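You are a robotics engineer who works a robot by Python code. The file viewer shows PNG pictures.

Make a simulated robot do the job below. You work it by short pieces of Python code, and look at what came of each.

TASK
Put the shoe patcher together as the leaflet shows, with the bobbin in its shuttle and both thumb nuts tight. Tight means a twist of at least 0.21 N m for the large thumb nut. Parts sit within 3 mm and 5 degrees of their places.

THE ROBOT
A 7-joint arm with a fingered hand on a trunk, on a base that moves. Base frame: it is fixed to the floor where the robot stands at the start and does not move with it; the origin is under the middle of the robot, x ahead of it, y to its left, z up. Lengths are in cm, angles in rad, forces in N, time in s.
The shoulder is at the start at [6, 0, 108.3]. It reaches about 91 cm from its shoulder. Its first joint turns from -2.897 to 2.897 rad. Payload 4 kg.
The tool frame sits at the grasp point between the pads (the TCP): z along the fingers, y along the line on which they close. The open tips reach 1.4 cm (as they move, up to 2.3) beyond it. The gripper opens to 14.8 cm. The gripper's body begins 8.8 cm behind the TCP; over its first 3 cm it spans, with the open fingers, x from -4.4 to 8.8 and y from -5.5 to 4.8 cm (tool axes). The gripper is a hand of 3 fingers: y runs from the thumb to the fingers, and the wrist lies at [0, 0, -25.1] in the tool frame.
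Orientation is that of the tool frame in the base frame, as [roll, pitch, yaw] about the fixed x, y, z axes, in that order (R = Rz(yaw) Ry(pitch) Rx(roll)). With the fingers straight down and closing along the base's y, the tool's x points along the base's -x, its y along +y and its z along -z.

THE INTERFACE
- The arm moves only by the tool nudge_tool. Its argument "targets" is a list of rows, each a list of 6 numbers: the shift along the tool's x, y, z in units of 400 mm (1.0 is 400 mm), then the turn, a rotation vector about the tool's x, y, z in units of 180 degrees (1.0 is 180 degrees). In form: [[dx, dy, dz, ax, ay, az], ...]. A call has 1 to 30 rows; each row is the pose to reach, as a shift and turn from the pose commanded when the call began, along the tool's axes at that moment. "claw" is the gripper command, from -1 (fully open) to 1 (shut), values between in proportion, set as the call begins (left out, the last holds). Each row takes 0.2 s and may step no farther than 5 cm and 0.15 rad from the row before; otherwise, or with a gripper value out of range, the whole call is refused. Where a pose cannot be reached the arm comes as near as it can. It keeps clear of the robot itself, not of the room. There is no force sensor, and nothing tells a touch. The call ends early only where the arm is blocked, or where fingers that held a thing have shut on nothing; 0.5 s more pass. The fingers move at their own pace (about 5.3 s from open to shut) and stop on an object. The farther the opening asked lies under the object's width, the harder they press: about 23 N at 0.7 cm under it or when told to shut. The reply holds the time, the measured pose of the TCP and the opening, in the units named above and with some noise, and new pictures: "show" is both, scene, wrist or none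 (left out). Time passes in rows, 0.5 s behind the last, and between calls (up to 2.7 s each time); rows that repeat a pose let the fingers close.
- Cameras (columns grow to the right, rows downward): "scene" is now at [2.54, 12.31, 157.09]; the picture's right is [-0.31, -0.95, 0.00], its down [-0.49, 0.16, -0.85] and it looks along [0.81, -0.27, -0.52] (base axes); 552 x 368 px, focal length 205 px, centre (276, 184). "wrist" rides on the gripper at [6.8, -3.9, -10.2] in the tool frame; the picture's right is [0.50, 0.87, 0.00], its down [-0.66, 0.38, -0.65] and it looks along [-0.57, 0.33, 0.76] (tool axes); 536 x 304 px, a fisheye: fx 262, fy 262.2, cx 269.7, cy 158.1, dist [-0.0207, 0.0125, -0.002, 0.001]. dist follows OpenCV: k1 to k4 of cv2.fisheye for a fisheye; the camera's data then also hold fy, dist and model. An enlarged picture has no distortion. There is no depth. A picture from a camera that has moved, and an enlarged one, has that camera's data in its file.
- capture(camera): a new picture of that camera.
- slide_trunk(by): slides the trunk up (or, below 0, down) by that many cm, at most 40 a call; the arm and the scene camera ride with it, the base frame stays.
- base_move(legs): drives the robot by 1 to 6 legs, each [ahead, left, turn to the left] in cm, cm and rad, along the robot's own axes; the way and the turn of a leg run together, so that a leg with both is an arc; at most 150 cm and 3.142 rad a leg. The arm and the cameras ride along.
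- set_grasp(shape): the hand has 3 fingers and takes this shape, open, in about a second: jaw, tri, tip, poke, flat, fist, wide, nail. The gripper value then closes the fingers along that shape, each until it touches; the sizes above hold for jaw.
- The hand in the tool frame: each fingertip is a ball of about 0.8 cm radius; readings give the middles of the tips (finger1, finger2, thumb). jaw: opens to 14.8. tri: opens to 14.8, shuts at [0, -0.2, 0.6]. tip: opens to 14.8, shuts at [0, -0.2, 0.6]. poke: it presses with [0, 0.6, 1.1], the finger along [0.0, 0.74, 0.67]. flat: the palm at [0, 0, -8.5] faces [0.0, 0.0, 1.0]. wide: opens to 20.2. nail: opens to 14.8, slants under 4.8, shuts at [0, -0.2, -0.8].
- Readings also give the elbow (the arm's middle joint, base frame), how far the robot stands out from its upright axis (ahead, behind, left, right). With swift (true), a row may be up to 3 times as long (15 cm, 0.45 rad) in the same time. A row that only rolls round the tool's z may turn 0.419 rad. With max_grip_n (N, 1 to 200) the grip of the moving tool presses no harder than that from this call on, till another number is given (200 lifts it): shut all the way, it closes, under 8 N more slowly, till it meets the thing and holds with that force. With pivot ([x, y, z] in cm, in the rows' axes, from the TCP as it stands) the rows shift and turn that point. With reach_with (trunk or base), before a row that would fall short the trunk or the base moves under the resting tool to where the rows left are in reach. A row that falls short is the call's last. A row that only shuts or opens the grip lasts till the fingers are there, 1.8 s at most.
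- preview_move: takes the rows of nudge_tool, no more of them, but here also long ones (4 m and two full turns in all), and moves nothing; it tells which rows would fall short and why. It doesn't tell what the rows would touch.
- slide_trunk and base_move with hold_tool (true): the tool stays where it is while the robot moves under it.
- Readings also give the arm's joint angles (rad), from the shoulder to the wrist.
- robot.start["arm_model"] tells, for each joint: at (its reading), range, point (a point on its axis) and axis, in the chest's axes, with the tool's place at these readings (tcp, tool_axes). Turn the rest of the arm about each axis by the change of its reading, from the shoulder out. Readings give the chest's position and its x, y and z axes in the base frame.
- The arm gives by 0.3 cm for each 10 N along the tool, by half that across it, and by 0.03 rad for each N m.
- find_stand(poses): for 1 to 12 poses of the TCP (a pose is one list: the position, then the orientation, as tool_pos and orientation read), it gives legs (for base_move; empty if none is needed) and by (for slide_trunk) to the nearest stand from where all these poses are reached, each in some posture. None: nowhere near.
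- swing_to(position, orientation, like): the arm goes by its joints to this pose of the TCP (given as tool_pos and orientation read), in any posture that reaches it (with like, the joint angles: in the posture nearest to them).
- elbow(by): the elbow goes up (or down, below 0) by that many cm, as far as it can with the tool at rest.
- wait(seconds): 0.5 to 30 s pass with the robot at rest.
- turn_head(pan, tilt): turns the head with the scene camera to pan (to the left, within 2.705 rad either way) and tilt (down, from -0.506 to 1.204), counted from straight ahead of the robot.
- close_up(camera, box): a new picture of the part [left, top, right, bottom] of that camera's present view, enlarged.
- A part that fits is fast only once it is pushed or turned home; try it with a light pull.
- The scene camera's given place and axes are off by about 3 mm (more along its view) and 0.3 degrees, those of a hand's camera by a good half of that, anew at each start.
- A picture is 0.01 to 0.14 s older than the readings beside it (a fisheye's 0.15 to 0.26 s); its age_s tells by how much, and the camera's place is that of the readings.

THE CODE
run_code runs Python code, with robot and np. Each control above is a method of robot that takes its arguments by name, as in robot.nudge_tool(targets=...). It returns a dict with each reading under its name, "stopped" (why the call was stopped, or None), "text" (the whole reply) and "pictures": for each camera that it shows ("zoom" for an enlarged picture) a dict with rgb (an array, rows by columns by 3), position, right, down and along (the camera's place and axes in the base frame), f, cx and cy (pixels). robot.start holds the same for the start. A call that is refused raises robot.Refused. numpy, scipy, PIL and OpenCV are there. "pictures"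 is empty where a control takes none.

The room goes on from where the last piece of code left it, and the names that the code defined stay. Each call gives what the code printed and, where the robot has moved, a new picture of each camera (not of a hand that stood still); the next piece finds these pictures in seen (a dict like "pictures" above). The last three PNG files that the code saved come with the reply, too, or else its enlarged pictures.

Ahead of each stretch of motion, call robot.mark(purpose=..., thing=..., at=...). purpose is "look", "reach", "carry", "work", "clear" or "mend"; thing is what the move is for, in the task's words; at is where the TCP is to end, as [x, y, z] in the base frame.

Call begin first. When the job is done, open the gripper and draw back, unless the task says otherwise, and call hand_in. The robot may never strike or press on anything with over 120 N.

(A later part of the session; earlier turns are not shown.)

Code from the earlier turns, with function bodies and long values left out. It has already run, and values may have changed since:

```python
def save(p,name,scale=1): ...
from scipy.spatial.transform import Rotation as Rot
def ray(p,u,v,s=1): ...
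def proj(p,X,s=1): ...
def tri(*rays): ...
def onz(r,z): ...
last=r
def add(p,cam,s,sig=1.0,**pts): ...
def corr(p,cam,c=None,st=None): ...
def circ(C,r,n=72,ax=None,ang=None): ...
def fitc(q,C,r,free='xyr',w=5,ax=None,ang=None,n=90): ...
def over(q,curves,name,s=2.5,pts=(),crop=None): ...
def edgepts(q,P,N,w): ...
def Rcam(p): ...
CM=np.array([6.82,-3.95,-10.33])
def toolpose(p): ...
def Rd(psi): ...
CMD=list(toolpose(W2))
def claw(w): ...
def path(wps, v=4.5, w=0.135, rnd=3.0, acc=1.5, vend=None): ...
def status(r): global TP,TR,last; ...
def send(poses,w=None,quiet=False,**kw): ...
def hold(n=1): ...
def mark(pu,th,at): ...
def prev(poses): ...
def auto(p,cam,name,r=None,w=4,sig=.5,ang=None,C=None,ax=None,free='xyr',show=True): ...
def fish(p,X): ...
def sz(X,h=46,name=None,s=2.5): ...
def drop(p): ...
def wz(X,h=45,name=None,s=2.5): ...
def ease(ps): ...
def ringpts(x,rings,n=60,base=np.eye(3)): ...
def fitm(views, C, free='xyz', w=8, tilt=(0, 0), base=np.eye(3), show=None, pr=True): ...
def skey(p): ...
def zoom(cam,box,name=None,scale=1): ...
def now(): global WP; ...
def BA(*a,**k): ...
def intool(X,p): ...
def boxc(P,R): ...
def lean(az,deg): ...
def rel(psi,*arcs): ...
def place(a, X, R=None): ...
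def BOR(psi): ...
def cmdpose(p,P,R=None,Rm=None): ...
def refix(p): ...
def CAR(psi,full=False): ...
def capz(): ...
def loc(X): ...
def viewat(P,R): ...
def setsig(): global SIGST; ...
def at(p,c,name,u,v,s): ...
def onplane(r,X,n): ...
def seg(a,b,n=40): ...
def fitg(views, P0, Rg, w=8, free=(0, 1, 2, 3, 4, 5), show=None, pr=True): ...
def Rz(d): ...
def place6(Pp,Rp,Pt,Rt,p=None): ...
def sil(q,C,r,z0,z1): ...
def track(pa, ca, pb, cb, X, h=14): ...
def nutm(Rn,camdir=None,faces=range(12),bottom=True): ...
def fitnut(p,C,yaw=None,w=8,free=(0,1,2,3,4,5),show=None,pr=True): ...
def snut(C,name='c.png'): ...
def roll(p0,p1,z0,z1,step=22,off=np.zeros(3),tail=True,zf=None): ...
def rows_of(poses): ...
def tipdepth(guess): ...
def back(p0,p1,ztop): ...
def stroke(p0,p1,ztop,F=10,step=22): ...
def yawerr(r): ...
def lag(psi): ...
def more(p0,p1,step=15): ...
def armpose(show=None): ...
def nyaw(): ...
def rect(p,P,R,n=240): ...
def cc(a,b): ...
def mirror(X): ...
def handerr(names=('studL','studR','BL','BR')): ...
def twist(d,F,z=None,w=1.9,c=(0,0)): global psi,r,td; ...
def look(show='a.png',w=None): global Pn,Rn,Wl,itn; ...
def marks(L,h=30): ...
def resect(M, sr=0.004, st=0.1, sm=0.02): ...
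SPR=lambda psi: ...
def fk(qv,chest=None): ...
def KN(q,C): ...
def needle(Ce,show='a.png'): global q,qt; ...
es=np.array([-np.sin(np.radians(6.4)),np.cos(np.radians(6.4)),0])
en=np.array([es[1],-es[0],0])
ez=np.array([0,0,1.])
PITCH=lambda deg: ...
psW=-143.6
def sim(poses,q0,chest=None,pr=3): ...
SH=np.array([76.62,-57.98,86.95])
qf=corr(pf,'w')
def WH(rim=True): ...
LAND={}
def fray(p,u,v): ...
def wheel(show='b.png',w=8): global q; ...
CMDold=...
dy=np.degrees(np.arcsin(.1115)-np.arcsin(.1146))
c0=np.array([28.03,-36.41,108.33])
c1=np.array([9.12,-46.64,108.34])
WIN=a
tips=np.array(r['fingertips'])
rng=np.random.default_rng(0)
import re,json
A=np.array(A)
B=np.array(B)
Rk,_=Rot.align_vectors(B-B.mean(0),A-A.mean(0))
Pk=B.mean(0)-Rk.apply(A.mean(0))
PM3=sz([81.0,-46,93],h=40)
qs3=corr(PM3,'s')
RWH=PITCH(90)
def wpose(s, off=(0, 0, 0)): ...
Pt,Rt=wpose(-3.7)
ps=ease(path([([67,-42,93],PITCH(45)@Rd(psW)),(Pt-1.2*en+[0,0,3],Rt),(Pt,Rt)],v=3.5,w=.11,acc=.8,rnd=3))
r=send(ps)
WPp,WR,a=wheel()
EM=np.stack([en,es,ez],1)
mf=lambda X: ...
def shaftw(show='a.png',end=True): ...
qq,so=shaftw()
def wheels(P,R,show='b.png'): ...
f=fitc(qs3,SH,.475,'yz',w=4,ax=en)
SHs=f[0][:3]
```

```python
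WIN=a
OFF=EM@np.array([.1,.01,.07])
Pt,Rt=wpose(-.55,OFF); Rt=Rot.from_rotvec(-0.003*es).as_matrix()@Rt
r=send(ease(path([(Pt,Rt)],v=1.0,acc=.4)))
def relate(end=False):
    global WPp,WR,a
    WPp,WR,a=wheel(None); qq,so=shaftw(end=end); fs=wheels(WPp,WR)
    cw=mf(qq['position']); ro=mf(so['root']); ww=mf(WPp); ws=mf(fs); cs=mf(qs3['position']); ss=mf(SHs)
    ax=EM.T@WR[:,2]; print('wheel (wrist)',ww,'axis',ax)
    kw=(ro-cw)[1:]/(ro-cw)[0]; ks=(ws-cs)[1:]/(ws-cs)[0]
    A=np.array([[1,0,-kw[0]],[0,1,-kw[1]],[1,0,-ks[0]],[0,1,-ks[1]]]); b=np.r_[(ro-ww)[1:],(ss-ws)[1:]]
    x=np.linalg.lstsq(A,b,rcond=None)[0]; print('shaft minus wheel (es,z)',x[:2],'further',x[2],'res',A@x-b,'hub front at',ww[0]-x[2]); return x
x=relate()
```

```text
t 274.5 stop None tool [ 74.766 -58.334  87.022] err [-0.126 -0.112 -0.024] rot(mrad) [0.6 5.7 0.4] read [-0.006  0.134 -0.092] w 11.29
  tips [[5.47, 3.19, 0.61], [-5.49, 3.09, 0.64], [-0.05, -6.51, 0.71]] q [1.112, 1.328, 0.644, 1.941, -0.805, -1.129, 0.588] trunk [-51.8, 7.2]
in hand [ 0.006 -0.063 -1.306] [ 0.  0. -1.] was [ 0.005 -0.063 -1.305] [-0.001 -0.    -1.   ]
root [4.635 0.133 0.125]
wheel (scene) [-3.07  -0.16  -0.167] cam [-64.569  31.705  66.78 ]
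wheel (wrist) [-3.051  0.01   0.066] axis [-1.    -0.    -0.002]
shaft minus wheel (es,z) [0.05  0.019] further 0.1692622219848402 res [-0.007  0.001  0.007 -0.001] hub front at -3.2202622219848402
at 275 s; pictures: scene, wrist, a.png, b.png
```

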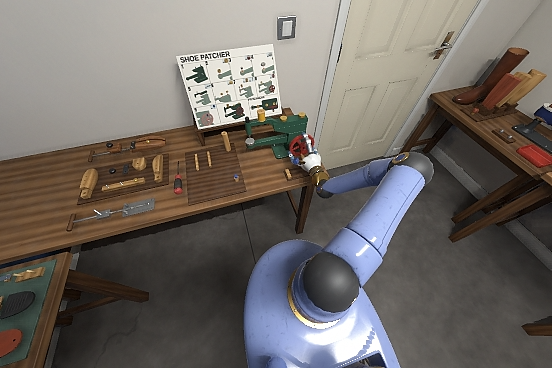

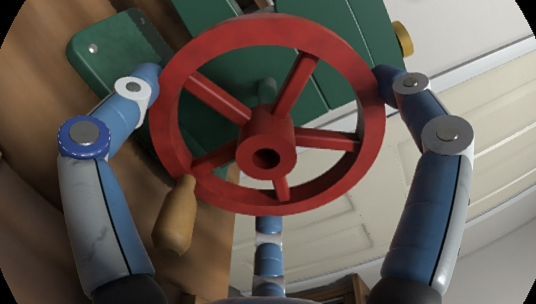

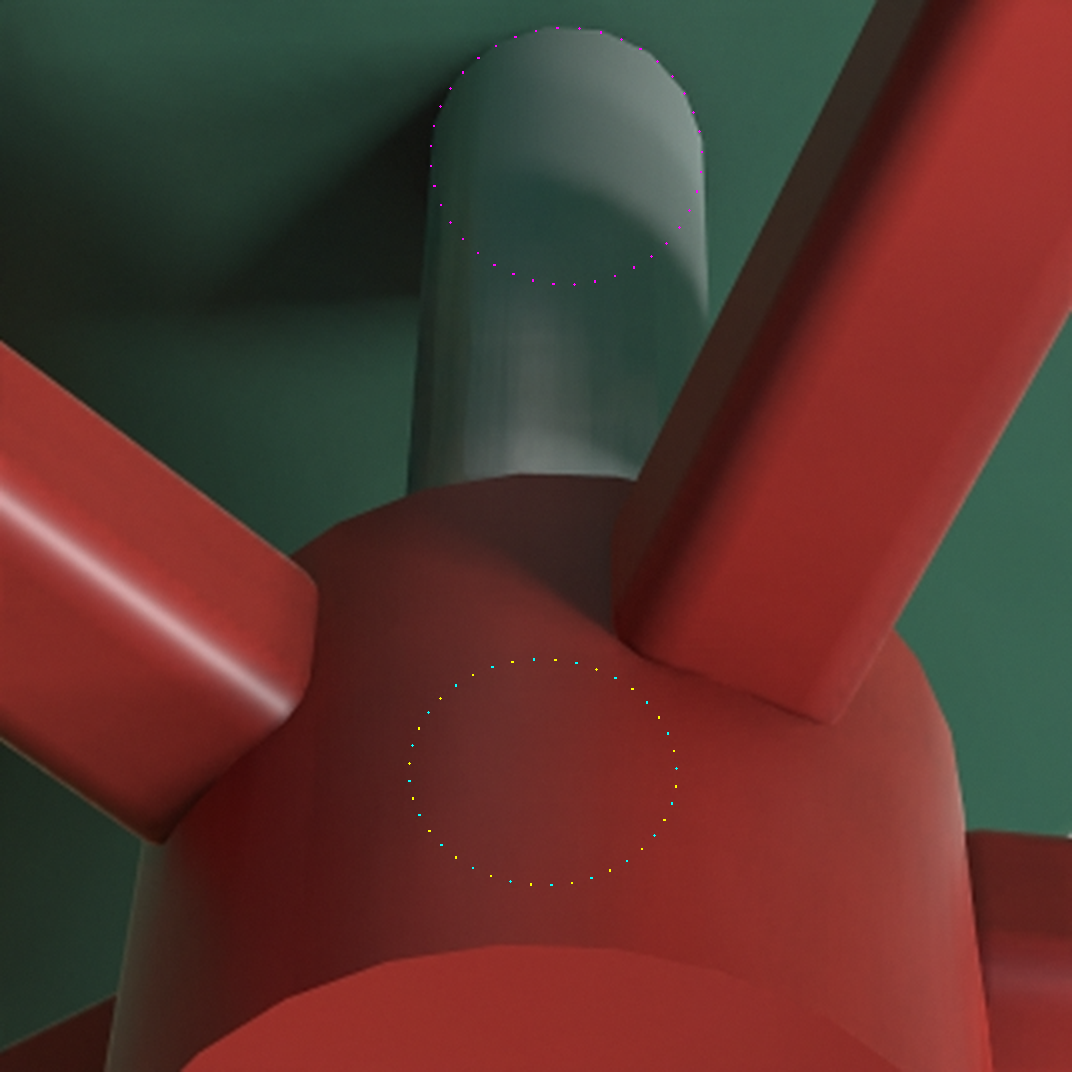

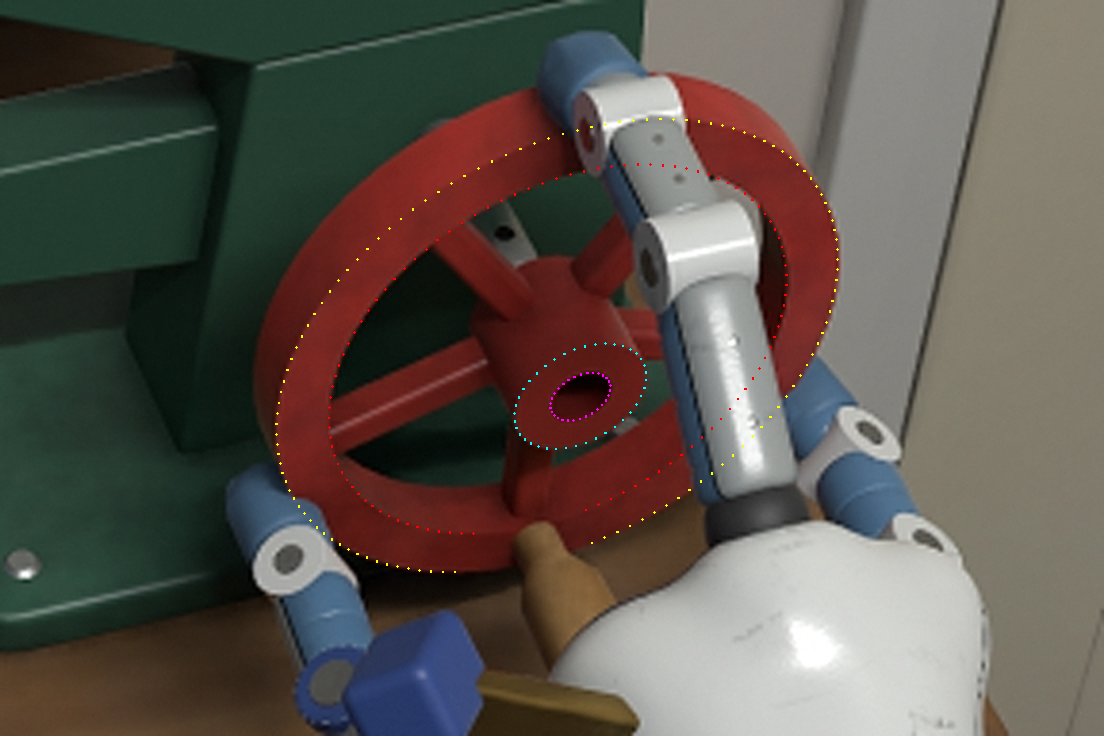

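```python
P1=CMD[0]+EM@np.array([0,.045,.02])
r=send(ease(path([(P1+.2*en,None),(P1+1.25*en,None)],v=.3,acc=.3,rnd=.1)))
x=relate()
```

```text
t 276.0 stop None tool [ 76.016 -58.099  87.01 ] err [-0.113 -0.061 -0.056] rot(mrad) [1.2 4.7 1.5] read [ 0.064  0.109 -0.01 ] w 11.29
  tips [[5.47, 3.19, 0.61], [-5.49, 3.09, 0.64], [-0.05, -6.51, 0.71]] q [1.089, 1.335, 0.653, 1.902, -0.792, -1.108, 0.597] trunk [-51.8, 7.2]
in hand [ 0.014 -0.058 -1.307] [-0.002  0.    -1.   ] was [ 0.005 -0.063 -1.305] [-0.001 -0.    -1.   ]
root [4.635 0.136 0.136]
wheel (scene) [-1.82  -0.113 -0.112] cam [-64.569  31.705  66.78 ]
wheel (wrist) [-1.802  0.055  0.096] axis [-1.    -0.001 -0.004]
shaft minus wheel (es,z) [0.02  0.005] further 0.1347481183749227 res [-0.004  0.     0.004 -0.   ] hub front at -1.9367481183749227
at 276 s; pictures: scene, wrist, a.png, b.png
```

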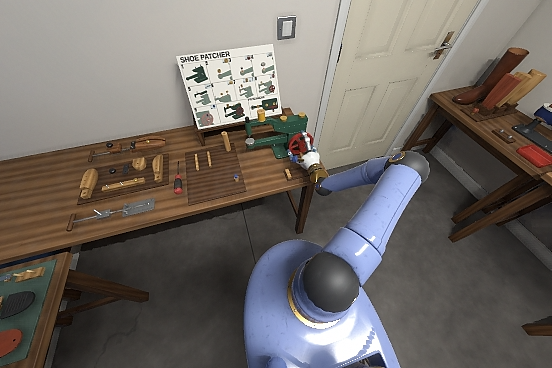

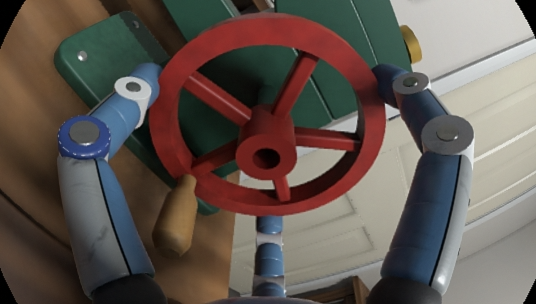

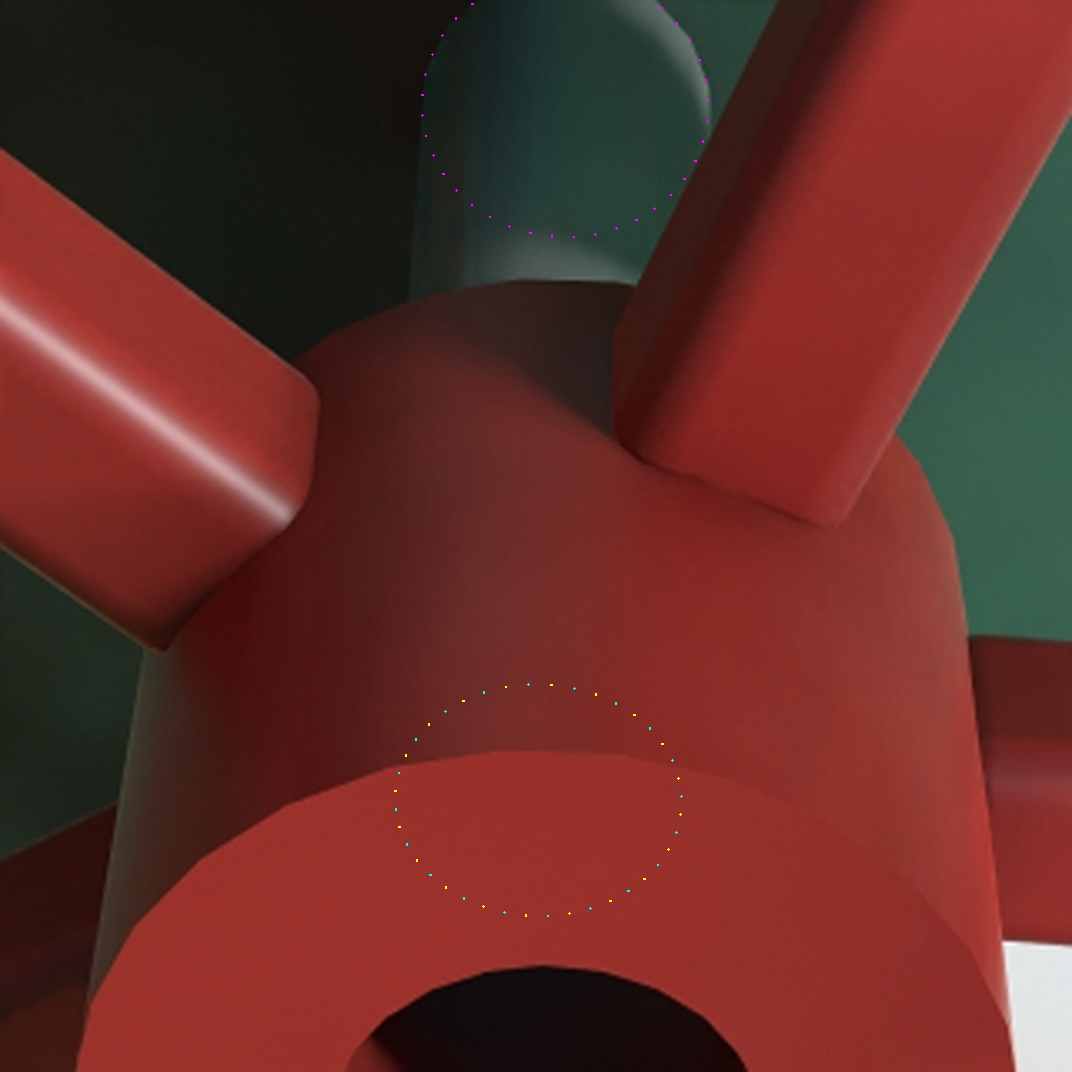

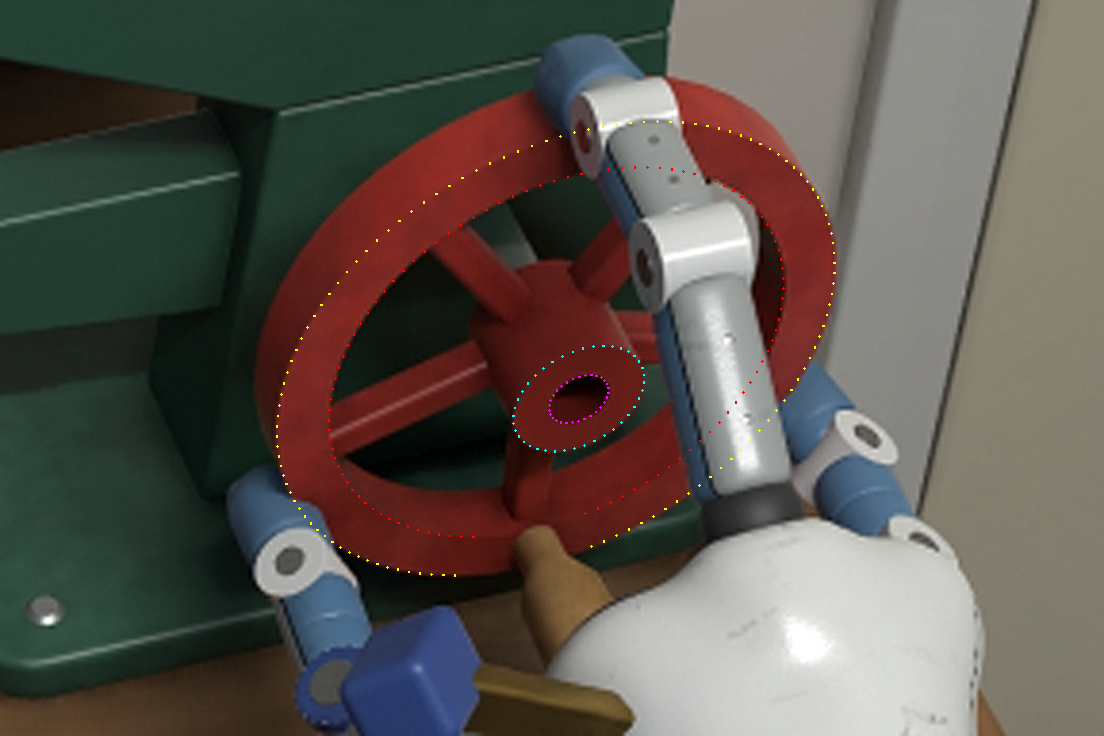

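```python
P1=CMD[0]+EM@np.array([3.6,.015,.0]); Rk_=CMD[1].copy()
r=send(path([(P1,None)],v=.8,acc=.4)+[(P1+d*en,Rk_) for d in (.2,.4,.55,.62,.62)])
WPp,WR,a=wheel(None); fs=wheels(WPp,WR)
def seat(show='a.png'):
    qq=corr(wz(SH+1.2*en,h=45),'w')
    P,R=fitg([(qq,[circ([0,0,0],1.397,50,None,(-50,180))])],WPp,WR,w=8,free=(1,2),pr=False)
    res=[]
    for L in np.arange(1.6,2.2,.1):
        f,e,n=fitc(qq,P-L*en,.475,'yz',w=10,ax=en); res.append((round(L,2),(mf(f[:3])-mf(P)).round(3),e,n))
    for t in res: print(t)
    over(qq,[P+c@R.T for c in WH()[:2]]+[circ(P-1.92*en,.475,30,en)],show,2)
seat()
```

```text
t 278.5 stop None tool [ 79.897 -57.551  87.099] err [-0.423  0.001  0.032] rot(mrad) [  1.9 -11.8   1.1] read [ 0.053  0.021 -0.009] w 11.3
  tips [[5.47, 3.19, 0.61], [-5.49, 3.09, 0.64], [-0.05, -6.51, 0.71]] q [1.019, 1.374, 0.675, 1.765, -0.777, -1.058, 0.628] trunk [-51.8, 7.2]
in hand [ 0.002 -0.065 -1.311] [-0.014 -0.007 -1.   ] was [ 0.005 -0.063 -1.305] [-0.001 -0.    -1.   ]
wheel (scene) [2.414 0.067 0.249] cam [-64.689  31.708  66.78 ]
(np.float64(1.6), array([-1.61 , -0.088, -0.089]), 0.39, 15)
(np.float64(1.7), array([-1.711, -0.095, -0.08 ]), 0.56, 17)
(np.float64(1.8), array([-1.808, -0.069, -0.053]), 0.71, 82)
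(np.float64(1.9), array([-1.899,  0.011, -0.001]), 0.26, 87)
(np.float64(2.0), array([-1.99 ,  0.092,  0.049]), 0.6, 88)
(np.float64(2.1), array([-2.092,  0.072,  0.016]), 0.74, 11)
(np.float64(2.2), array([-2.202, -0.012, -0.05 ]), 0.29, 7)
at 279 s; pictures: scene, wrist, b.png, a.png
```

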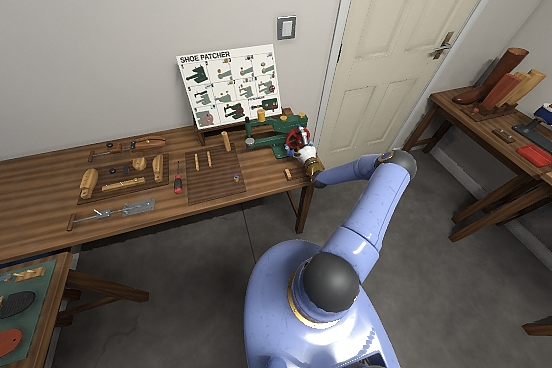

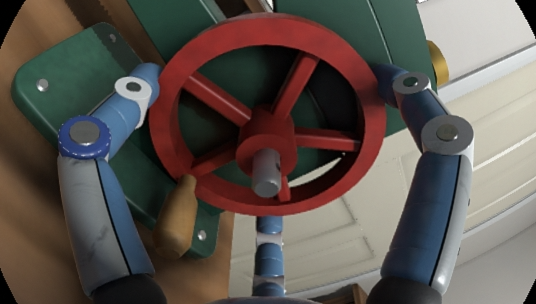

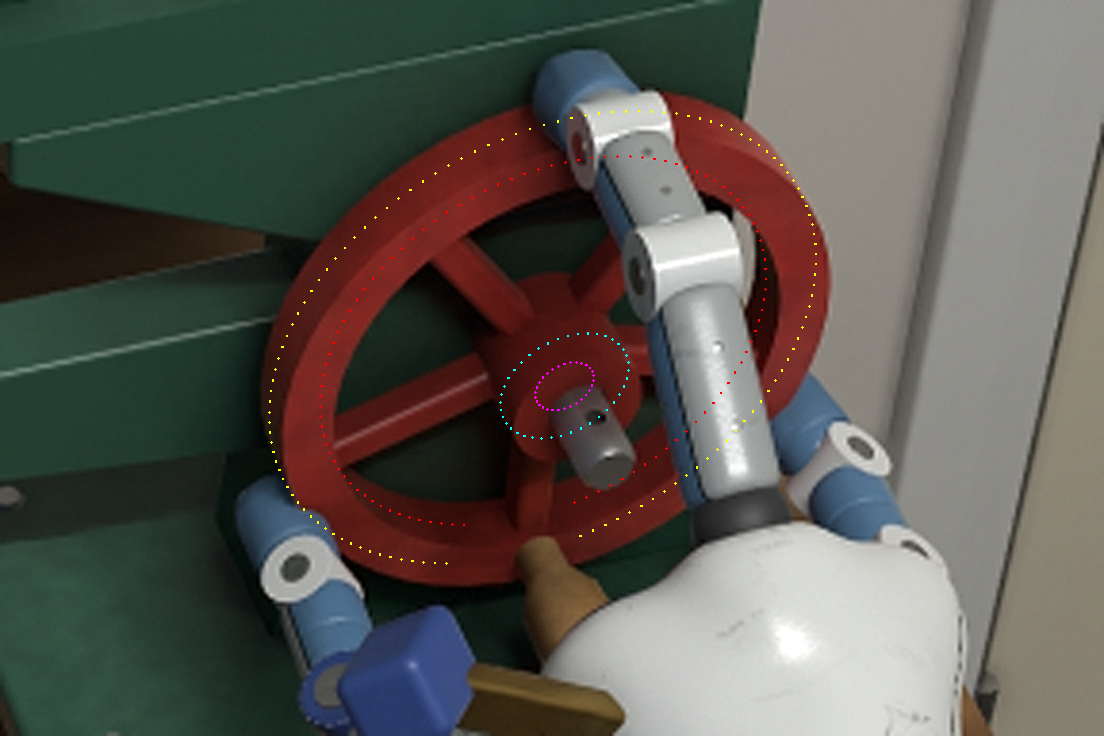

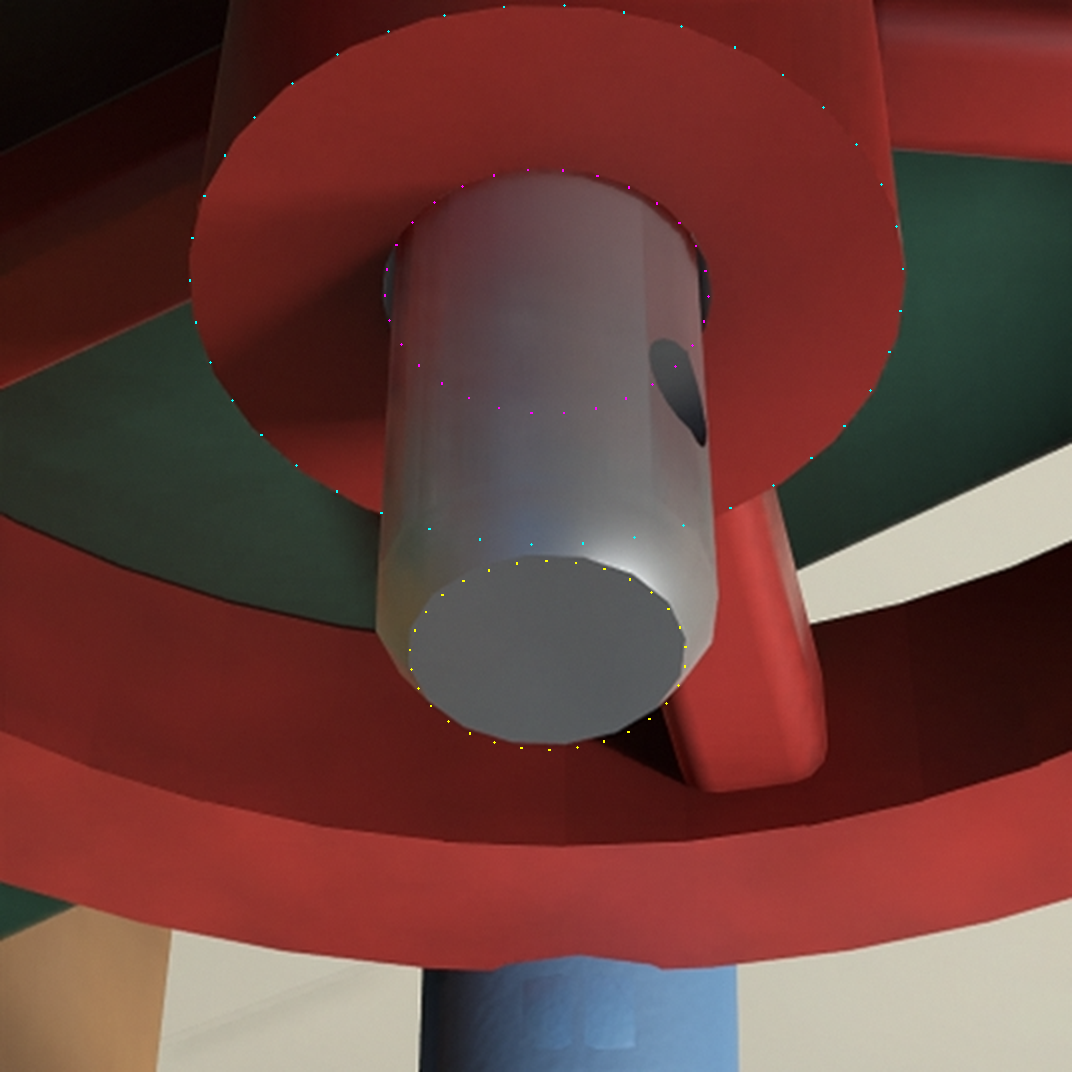

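```python
PN=np.array([67.15,-26.34,82.15])
pp=sz(PN-[0,0,1.5],h=14,name='a.png',s=2); qp=corr(pp,'s')
print(fitc(qp,PN,.5,'xyr',w=5))
over(qp,[circ(PN,.5,30),circ(PN-[0,0,.25],.7,30),circ(PN-[0,0,1.6],.7,30),circ(PN-[0,0,1.6],1.0,30),circ([*PN[:2],78.5],1.0,30)],'b.png',2)
```

```text
(array([ 67.193, -26.37 ,  82.15 ,   0.509]), 0.18, 72)
at 279 s; pictures: a.png, b.png
```

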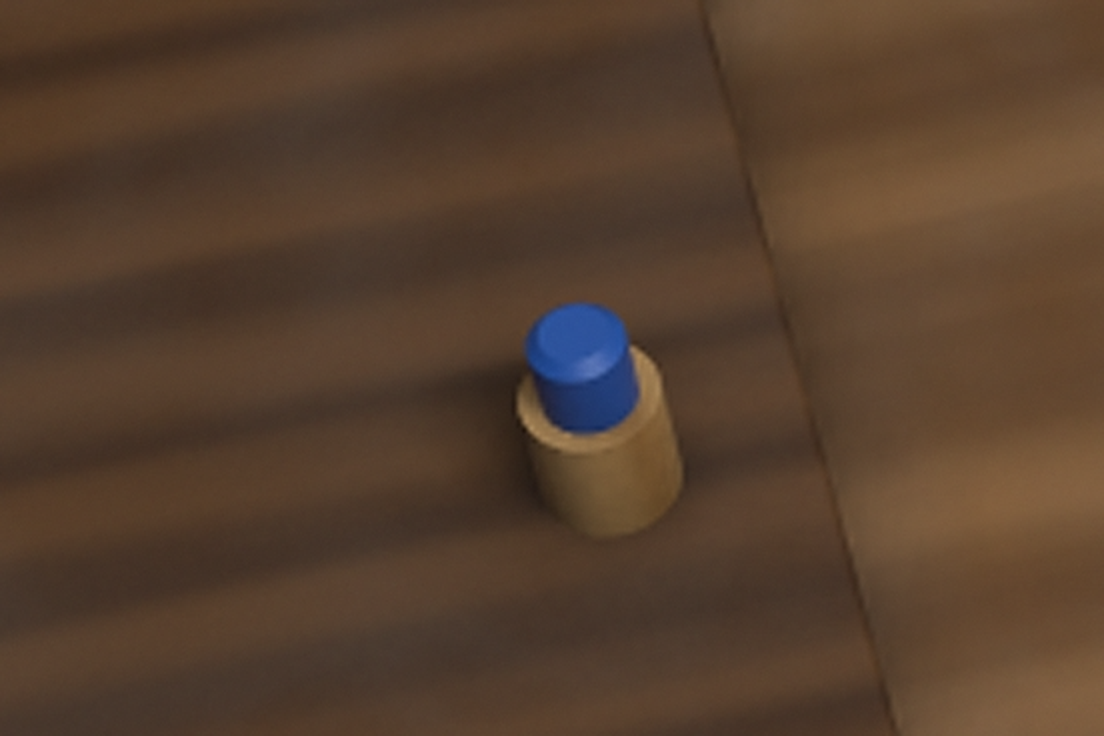

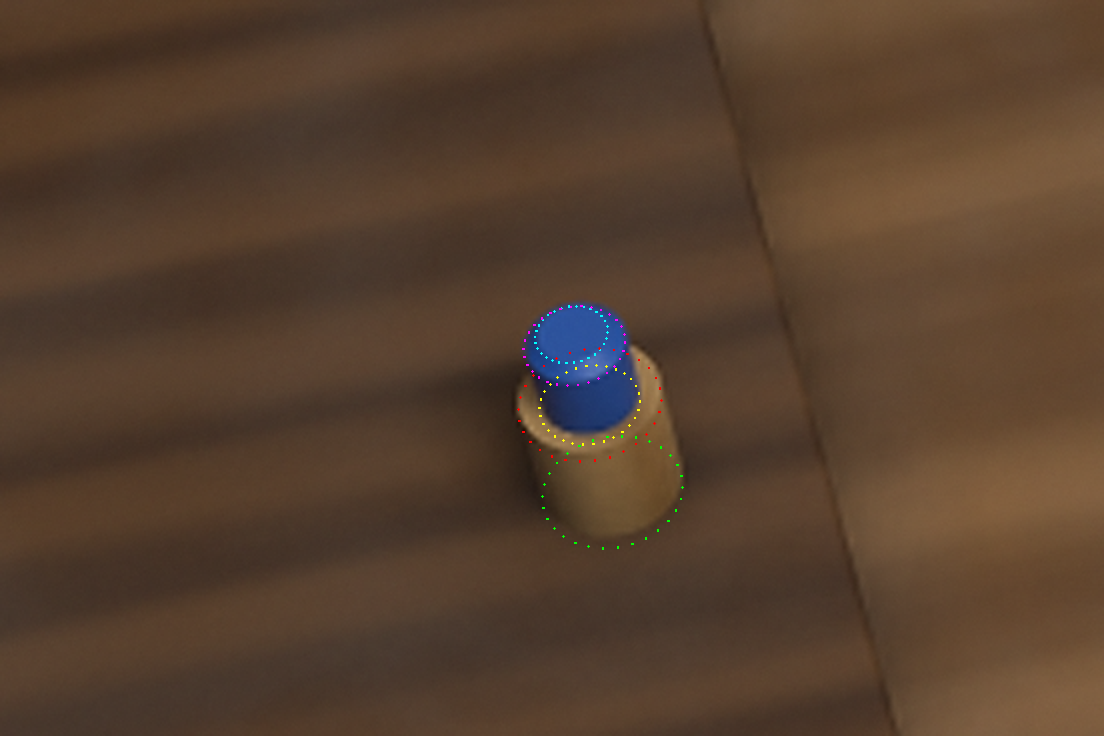

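```python
vp=corr(dict(viewat([0,0,0],Rd(psW))),'w',st=np.zeros(6))
for n,uv,off in (('dist1.6',(321.5,111),.92),('knu1.6',(374.5,142),1.07),('dist2.6',(332,108),.92),('knu2.6',(388,139),1.07),('dist5',(358,98),.92),('knu5',(411,135),1.07)):
    X=onplane(fray(vp,*uv),off*es,es); print(n,round(X@en,2),round(-X[2],2))
for a_,b_,off in (((236,545),(513,470),.9),((336,835),(774,790),1.05)):
    print(np.linalg.norm(onplane(ray(qf,*a_,2),np.array([81.57,-11.13,84])+off*es,es)-onplane(ray(qf,*b_,2),np.array([81.57,-11.13,84])+off*es,es))/2)
for h in (1.3,1.4,1.5): print(h,fitc(qp,np.array([67.193,-26.37,82.15-h]),1.0,'r',w=6,ang=(100,260)),fitc(qp,np.array([67.193,-26.37,82.15-h]),.7,'r',w=6,ang=(120,240)))
```

```text
dist1.6 3.13 -0.93
knu1.6 4.5 -4.11
dist2.6 3.59 -1.06
knu2.6 4.93 -4.23
dist5 4.74 -1.17
knu5 5.64 -4.48
0.777194419883773
0.8312713516313517
1.3 (array([ 67.193, -26.37 ,  80.85 ,   1.07 ]), 0.68, 83) (array([ 67.193, -26.37 ,  80.85 ,   0.774]), 0.42, 90)
1.4 (array([ 67.193, -26.37 ,  80.75 ,   1.014]), 0.21, 88) (array([ 67.193, -26.37 ,  80.75 ,   0.709]), 0.15, 90)
1.5 (array([ 67.193, -26.37 ,  80.65 ,   0.956]), 0.39, 87) (array([ 67.193, -26.37 ,  80.65 ,   0.638]), 0.25, 90)
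at 279 s; pictures: none, as the robot has not moved
```

```python
def handpts(w):
    tip=np.array([w/2+.7,.55]); di=np.array([np.interp(w,[.6,1.6,2.6,5],[2.7,3.13,3.59,4.74]),-.95]); kn=np.array([np.interp(w,[.6,1.6,2.6,5],[4.1,4.5,4.93,5.64]),-4.15]); ba=np.array([3.3,-9.5])
    u=np.random.default_rng(1).normal(size=(260,3)); u/=np.linalg.norm(u,axis=1)[:,None]; out=[];lab=[]
    for a_ in np.radians([30,150,-90]):
        er=np.array([np.cos(a_),np.sin(a_),0]); et=np.array([-er[1],er[0],0]); f=lambda p:p[0]*er+p[1]*ez
        for nm,p0,p1,rr in (('tip',tip,tip,.8),('distal',tip,di,.8),('middle',di,kn,.85),('prox',kn,ba,.95)):
            X=(np.linspace(f(p0),f(p1),1 if nm=='tip' else 9)[:,None]+rr*u).reshape(-1,3); out.append(X); lab+=[nm]*len(X)
        for nm,p,hw in (('djoint',di,.92),('knuckle',kn,1.07)):
            X=np.concatenate([circ(f(p)+s*hw*et,.82,30,et) for s in (-1,0,1)]); out.append(X); lab+=[nm]*len(X)
    X=np.concatenate([circ([0,0,z],4.8,60) for z in (-8.8,-10,-12,-13.6)]); out.append(X); lab+=['palm']*len(X)
    X=CM+2.0*u; out.append(X); lab+=['cam']*len(X)
    return np.concatenate(out),np.array(lab)
def bx(*d):
    d=np.stack(d,-1); return np.linalg.norm(np.maximum(d,0),axis=-1)+np.minimum(d.max(-1),0)
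def obst(X):
    n,s,z=((X-SH)@EM).T; rr=np.hypot(s,z); D={}
    D['hub']=bx(rr-1.4,abs(n-3.19)-1.3); D['rim']=bx(abs(rr-5.45)-.55,abs(n-3.79)-.7); D['shaft']=bx(rr-.6,abs(n-2.3)-2.3)
    D['spoke']=np.minimum(*[bx(abs(s*np.sin(t)+z*np.cos(t)-3)-2,abs(s*np.cos(t)-z*np.sin(t))-.35,abs(n-3.79)-.45) for t in np.radians([36,-36])])
    D['col']=bx(abs(n-6.6)-1.98,z-9.65,abs(s-3.6)-8.2); D['nut']=np.minimum(*[bx(np.hypot(n-6.62,s-s0)-1.5,z-11.1) for s0 in (6.52,-1.96)])
    D['handle']=bx(np.hypot(s,z+5.24)-1,abs(n-.7)-2.4)
    return D
def clear(P,R,w):
    X,lab=handpts(w); D=obst(X@R.T+P); return sorted([(round(float(d.min()),2),k,str(lab[d.argmin()])) for k,d in D.items()])
XH=SH+1.0*en+[0,0,.6]
for th in (12,16,20,25,30):
    R_=PITCH(th)@Rd(-83.6)
    for g in (0,.5,1.0):
        Cc=XH+[0,0,g+1.4-.3]; print(th,g,clear(Cc-.55*R_[:,2],R_,2.0)[:4])
```

```text
12 0 [(-0.24, 'rim', 'djoint'), (-0.06, 'spoke', 'djoint'), (0.19, 'hub', 'tip'), (0.2, 'shaft', 'tip')]
12 0.5 [(-0.38, 'rim', 'djoint'), (-0.15, 'spoke', 'djoint'), (0.6, 'hub', 'tip'), (0.62, 'shaft', 'tip')]
12 1.0 [(-0.43, 'rim', 'djoint'), (-0.07, 'spoke', 'djoint'), (0.97, 'col', 'knuckle'), (1.03, 'hub', 'tip')]
16 0 [(-0.18, 'rim', 'djoint'), (-0.02, 'spoke', 'djoint'), (0.1, 'shaft', 'tip'), (0.24, 'hub', 'tip')]
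16 0.5 [(-0.3, 'rim', 'djoint'), (-0.05, 'spoke', 'djoint'), (0.52, 'shaft', 'tip'), (0.65, 'hub', 'tip')]
16 1.0 [(-0.31, 'rim', 'djoint'), (0.03, 'spoke', 'djoint'), (0.95, 'shaft', 'tip'), (1.08, 'hub', 'tip')]
20 0 [(-0.12, 'rim', 'djoint'), (-0.0, 'shaft', 'tip'), (0.07, 'spoke', 'djoint'), (0.28, 'hub', 'tip')]
20 0.5 [(-0.18, 'rim', 'djoint'), (0.07, 'spoke', 'djoint'), (0.41, 'shaft', 'tip'), (0.7, 'hub', 'tip')]
20 1.0 [(-0.18, 'rim', 'djoint'), (0.15, 'spoke', 'djoint'), (0.83, 'shaft', 'tip'), (1.14, 'hub', 'tip')]
25 0 [(-0.08, 'shaft', 'tip'), (0.01, 'rim', 'djoint'), (0.24, 'spoke', 'djoint'), (0.34, 'hub', 'tip')]
25 0.5 [(-0.01, 'rim', 'djoint'), (0.25, 'shaft', 'tip'), (0.25, 'spoke', 'djoint'), (0.76, 'hub', 'tip')]
25 1.0 [(-0.01, 'rim', 'djoint'), (0.37, 'spoke', 'djoint'), (0.69, 'shaft', 'tip'), (1.21, 'hub', 'tip')]
30 0 [(-0.16, 'shaft', 'tip'), (0.18, 'rim', 'djoint'), (0.4, 'hub', 'tip'), (0.42, 'spoke', 'djoint')]
30 0.5 [(0.09, 'shaft', 'tip'), (0.17, 'rim', 'djoint'), (0.44, 'spoke', 'djoint'), (0.82, 'hub', 'tip')]
30 1.0 [(0.17, 'rim', 'djoint'), (0.56, 'shaft', 'tip'), (0.6, 'spoke', 'djoint'), (1.27, 'hub', 'tip')]
at 279 s; pictures: none, as the robot has not moved
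```

```python
psP=-83.6; PINCH=np.array([0,.82,.57])
for th in (15,20,25,30,35):
    R_=PITCH(th)@Rd(psP)
    for g in (0,.7,1.4,2.2):
        Cc=XH+[0,0,g+.85]; P_=Cc-R_@(PINCH-[0,.1,0]); print(th,g,clear(P_,R_,1.6)[:3],clear(P_,R_,2.6)[:1])
keep=[CMD[0].copy(),CMD[1].copy()]
for th in (25,):
    RP=PITCH(th)@Rd(psP); Gp=PN-[0,0,.55]-RP@PINCH; Pl=XH+[0,0,.85]-RP@PINCH
    ps=path([(CMD[0]-8*en,None),([66,-45,91],PITCH(60)@Rd(-115)),(Gp+[0,0,6],RP),(Gp,RP),(Gp+[0,0,5],RP),(Pl-6*en+[0,0,4],RP),(Pl+[0,0,3],RP),(Pl,RP)],w=.11)
    o=sim(ps,last['joint angles'],pr=2); prev(ps)
```

```text
15 0 [(0.27, 'hub', 'tip'), (0.42, 'shaft', 'tip'), (0.6, 'rim', 'djoint')] [(0.28, 'rim', 'djoint')]
15 0.7 [(0.46, 'rim', 'djoint'), (0.64, 'hub', 'tip'), (0.7, 'spoke', 'djoint')] [(0.23, 'rim', 'djoint')]
15 1.4 [(0.45, 'rim', 'djoint'), (0.72, 'spoke', 'djoint'), (1.16, 'hub', 'tip')] [(0.23, 'rim', 'djoint')]
15 2.2 [(0.45, 'rim', 'djoint'), (1.01, 'spoke', 'djoint'), (1.85, 'hub', 'tip')] [(0.24, 'rim', 'djoint')]
20 0 [(0.25, 'hub', 'tip'), (0.33, 'shaft', 'tip'), (0.73, 'rim', 'djoint')] [(0.33, 'hub', 'tip')]
20 0.7 [(0.57, 'shaft', 'tip'), (0.6, 'rim', 'djoint'), (0.63, 'hub', 'tip')] [(0.38, 'rim', 'djoint')]
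20 1.4 [(0.59, 'rim', 'djoint'), (0.87, 'spoke', 'djoint'), (1.07, 'shaft', 'tip')] [(0.38, 'rim', 'djoint')]
20 2.2 [(0.59, 'rim', 'djoint'), (1.18, 'spoke', 'djoint'), (1.76, 'shaft', 'tip')] [(0.4, 'rim', 'djoint')]
25 0 [(0.24, 'hub', 'tip'), (0.24, 'shaft', 'tip'), (0.87, 'rim', 'djoint')] [(0.35, 'hub', 'tip')]
25 0.7 [(0.41, 'shaft', 'tip'), (0.63, 'hub', 'tip'), (0.75, 'rim', 'djoint')] [(0.53, 'rim', 'djoint')]
25 1.4 [(0.74, 'rim', 'djoint'), (0.9, 'shaft', 'tip'), (1.01, 'spoke', 'djoint')] [(0.53, 'rim', 'djoint')]
25 2.2 [(0.74, 'rim', 'djoint'), (1.35, 'spoke', 'djoint'), (1.56, 'shaft', 'tip')] [(0.56, 'rim', 'djoint')]
30 0 [(0.15, 'shaft', 'tip'), (0.25, 'hub', 'tip'), (1.01, 'rim', 'djoint')] [(0.37, 'hub', 'tip')]
30 0.7 [(0.26, 'shaft', 'tip'), (0.64, 'hub', 'tip'), (0.89, 'rim', 'djoint')] [(0.59, 'shaft', 'tip')]
30 1.4 [(0.7, 'shaft', 'tip'), (0.89, 'rim', 'djoint'), (1.17, 'hub', 'tip')] [(0.69, 'rim', 'djoint')]
30 2.2 [(0.89, 'rim', 'djoint'), (1.38, 'shaft', 'tip'), (1.52, 'spoke', 'djoint')] [(0.72, 'rim', 'djoint')]
35 0 [(0.04, 'shaft', 'tip'), (0.26, 'hub', 'tip'), (1.15, 'rim', 'djoint')] [(0.4, 'hub', 'tip')]
35 0.7 [(0.1, 'shaft', 'tip'), (0.64, 'hub', 'tip'), (1.05, 'rim', 'djoint')] [(0.45, 'shaft', 'tip')]
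35 1.4 [(0.5, 'shaft', 'tip'), (1.04, 'rim', 'djoint'), (1.18, 'hub', 'tip')] [(0.63, 'shaft', 'tip')]
35 2.2 [(1.04, 'rim', 'djoint'), (1.19, 'shaft', 'tip'), (1.66, 'spoke', 'tip')] [(0.88, 'rim', 'djoint')]
[ 79. -58.  87.] [ 1.03  1.36  0.67  1.79 -0.77 -1.05  0.62] margin 0.7 elbow [ 37. -71. 112.] wrist [ 55. -60.  87.]
[ 74. -58.  87.] [ 1.13  1.32  0.63  1.97 -0.82 -1.15  0.58] margin 0.59 elbow [ 34. -73. 114.] wrist [ 49. -61.  87.]
[ 71. -55.  88.] [ 1.1   1.15  0.63  2.18 -0.65 -1.11  0.41] margin 0.39 elbow [ 35. -71. 119.] wrist [ 46. -58.  92.]
[ 69. -51.  89.] [ 1.    0.96  0.65  2.32 -0.4  -1.04  0.26] margin 0.24 elbow [ 35. -67. 125.] wrist [ 45. -54.  97.]
[ 67. -47.  91.] [ 0.85  0.76  0.66  2.41 -0.12 -0.93  0.14] margin 0.15 elbow [ 35. -61. 131.] wrist [ 45. -50. 102.]
[ 66. -42.  91.] [ 0.67  0.63  0.65  2.4   0.14 -0.73 -0.  ] margin 0.17 elbow [ 35. -56. 134.] wrist [ 46. -45. 105.]
[ 66. -37.  90.] [ 0.43  0.56  0.55  2.29  0.41 -0.49 -0.21] margin 0.27 elbow [ 35. -50. 135.] wrist [ 48. -40. 107.]
[ 66. -32.  89.] [ 0.    0.52  0.21  2.14  0.83 -0.21 -0.56] margin 0.42 elbow [ 35. -43. 136.] wrist [ 52. -35. 109.]
[ 66. -28.  88.] [-0.86  0.71 -0.72  1.94  1.1   0.32 -0.61] margin 0.62 elbow [ 31. -28. 132.] wrist [ 55. -29. 110.]
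[ 66. -26.  85.] [-0.85  0.78 -0.7   1.9   1.1   0.34 -0.59] margin 0.67 elbow [ 32. -26. 130.] wrist [ 56. -28. 108.]
[ 67. -34.  88.] [-0.69  0.67 -0.69  1.95  1.09  0.37 -0.78] margin 0.61 elbow [ 33. -31. 133.] wrist [ 57. -35. 111.]
[ 68. -43.  90.] [-0.47  0.63 -0.67  1.95  1.1   0.43 -0.98] margin 0.61 elbow [ 35. -36. 134.] wrist [ 58. -44. 112.]
[ 70. -51.  91.] [-0.27  0.63 -0.69  1.88  1.08  0.55 -1.13] margin 0.69 elbow [ 37. -40. 134.] wrist [ 59. -52. 114.]
[ 72. -58.  92.] [-0.1   0.72 -0.7   1.69  1.06  0.69 -1.17] margin 0.87 elbow [ 39. -43. 132.] wrist [ 62. -60. 115.]
[ 77. -58.  89.] [-0.07  0.86 -0.67  1.52  1.08  0.71 -1.1 ] margin 1.04 elbow [ 43. -43. 128.] wrist [ 66. -59. 112.]
[ 77. -58.  89.] [-0.06  0.88 -0.66  1.52  1.1   0.7  -1.12] margin 1.04 elbow [ 43. -43. 128.] wrist [ 66. -59. 111.]
30 every row is in reach
fingertips at the last pose, as now bent (base frame): [[79.1, -52.1, 89.3], [80.3, -63.1, 89.3], [71.0, -58.6, 85.1]]
at 279 s; pictures: scene, wrist
```

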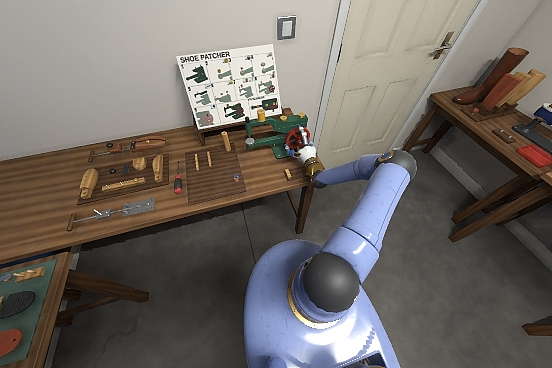

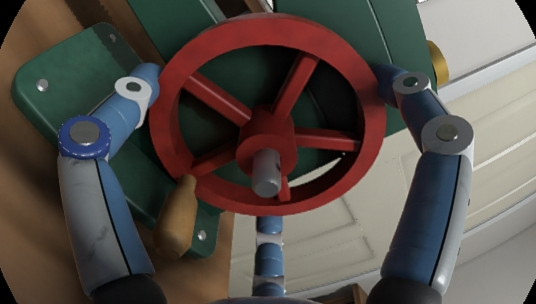

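```python
P0=CMD[0].copy(); Rk_=CMD[1].copy()
mark('clear','hand wheel',P0-8*en)
ps=[(P0-d*en,Rk_) for d in (0.02,.08,.2,.45,1.0,2.2,4.0,5.9,7.3,8.0)]
r=send(ps,w=13.2)
def wheelscene(show='b.png'):
    qs=corr(sz(SH+2*en,h=24),'s')
    cs=[circ([0,0,0],1.397,50,None,(-100,150)),circ([0,0,-1.2],5.995,120,None,(200,520)),circ([0,0,-1.2],4.89,100,None,(210,510))]
    best=None
    C=SH+1.89*en+(SHs-SH)
    P,R=fitg([(qs,cs)],C,RWH,w=6,free=(0,1),pr=False); print('wheel (scene)',mf(P)-mf(SHs))
    hd=circ([-5.21,-.585,3.47],.55,20)
    over(qs,[P+c@R.T for c in cs+[hd]],show,2); return P
wheelscene()
```

```text
t 281.9 stop None tool [ 72.44  -58.529  87.087] err [ 0.07  -0.085  0.021] rot(mrad) [2.  1.8 0.3] read [-0.06   0.069  0.003] w 13.24
  tips [[6.45, 3.73, 0.63], [-6.34, 3.69, 0.56], [0.0, -7.47, 0.6]] q [1.147, 1.311, 0.62, 2.012, -0.831, -1.175, 0.578] trunk [-51.8, 7.2]
wheel (scene) [1.856 0.028 0.   ]
at 282 s; pictures: scene, wrist, b.png
```

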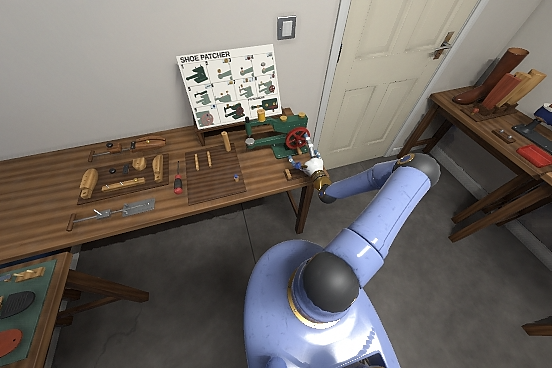

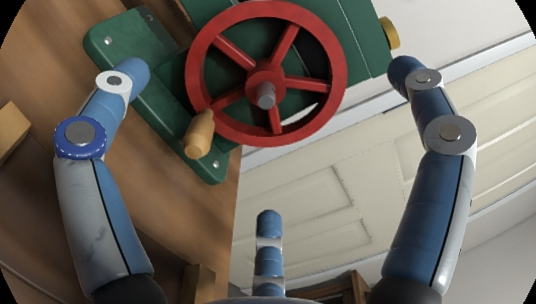

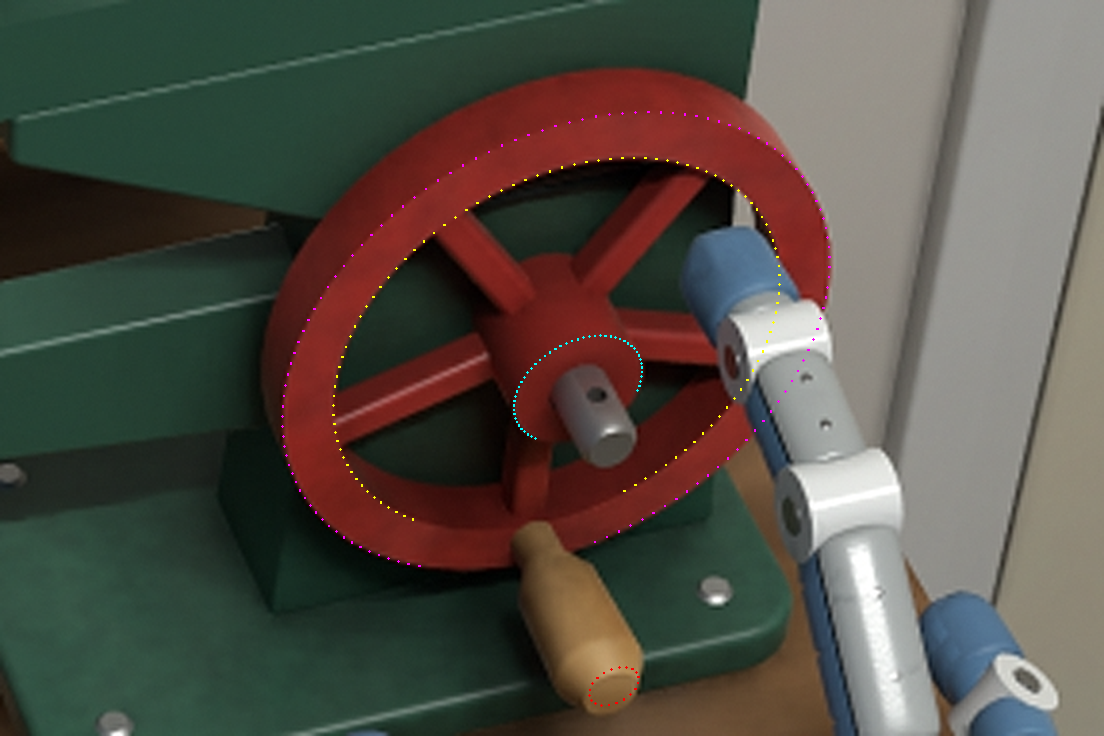

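```python
now(); QW1=corr(wz(SH+2*en,h=85),'w'); QW2=corr(wz(SH+1*en,h=30),'w')
thP=18; RP=PITCH(thP)@Rd(psP); PN=np.array([67.15,-26.34,82.15])
DB=EM@np.array([.08,.05,.05])
Gp=PN+DB-[0,0,.55]-RP@PINCH
ps=ease(path([(CMD[0]-.8*en+[0,1,2],PITCH(86)@Rd(-141)),([69,-45,92],PITCH(52)@Rd(-115)),(Gp+[0,-1.5,6.5],RP),(Gp+[0,0,2.4],RP)],v=3.8,w=.115,acc=1.0,rnd=3))
for p_,r_ in ps:
    X,lab=handpts(5); T=np.array([[6.5,3.75,.6],[-6.5,3.75,.6],[0,-7.5,.6]])@r_.T+p_; D=obst(T); print(p_.round(1),T[:,2].min().round(1),round(min(d.min() for d in D.values())-.8,1),end=' | ')
prev(ps)
mark('reach','pin',Gp)
r=send(ps,w=3.0)
now(); pw=wz(PN-[0,0,.7],h=40,name='a.png',s=1.5); q=corr(pw,'w')
over(q,[circ(PN,.5,30),circ(PN-[0,0,1.4],.7,30),circ(PN-[0,0,1.4],1.0,30)],'b.png',2)
```

```text
[ 72.2 -58.3  87.5] 83.7 5.2 | [ 71.8 -57.7  88.5] 84.5 5.4 | [ 71.4 -56.6  89.3] 85.0 5.4 | [ 71.  -54.8  89.7] 85.1 4.8 | [ 70.6 -52.9  90.2] 85.2 4.5 | [ 70.2 -51.   90.6] 85.4 4.8 | [ 69.8 -49.1  91. ] 85.7 5.5 | [ 69.4 -47.2  91.5] 86.1 6.3 | [ 69.  -45.2  91.9] 86.5 7.4 | [ 68.7 -42.8  91.6] 86.3 8.4 | [ 68.3 -40.4  91. ] 86.0 8.9 | [ 67.9 -38.   90.5] 85.8 8.7 | [ 67.5 -35.6  90. ] 85.6 9.1 | [ 67.1 -33.2  89.5] 85.5 10.2 | [ 66.7 -30.7  89. ] 85.5 11.8 | [ 66.4 -28.5  88.4] 85.4 13.7 | [ 66.3 -27.1  86.3] 83.5 14.8 | [ 66.3 -26.6  84.9] 82.0 15.2 | [ 66.3 -26.4  84.4] 81.5 15.3 | [ 66.3 -26.4  84.3] 81.5 15.4 | [ 66.3 -26.4  84.3] 81.5 15.4 | 21 every row is in reach
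fingertips at the last pose, as now bent (base frame): [[69.2, -19.5, 84.9], [70.6, -32.3, 84.9], [59.4, -27.1, 81.5]]
t 286.2 stop None tool [ 66.207 -26.434  84.481] err [-0.067 -0.046  0.142] rot(mrad) [ 3.4 -2.  -2.6] read [-0.007  0.074 -0.221] w 2.91
  tips [[2.03, 1.24, 0.69], [-1.97, 1.21, 0.54], [-0.07, -2.29, 0.61]] q [-0.585, 0.738, -0.38, 1.785, 0.417, 0.379, -0.03] trunk [-51.8, 7.2]
at 286 s; pictures: scene, wrist, a.png, b.png
```

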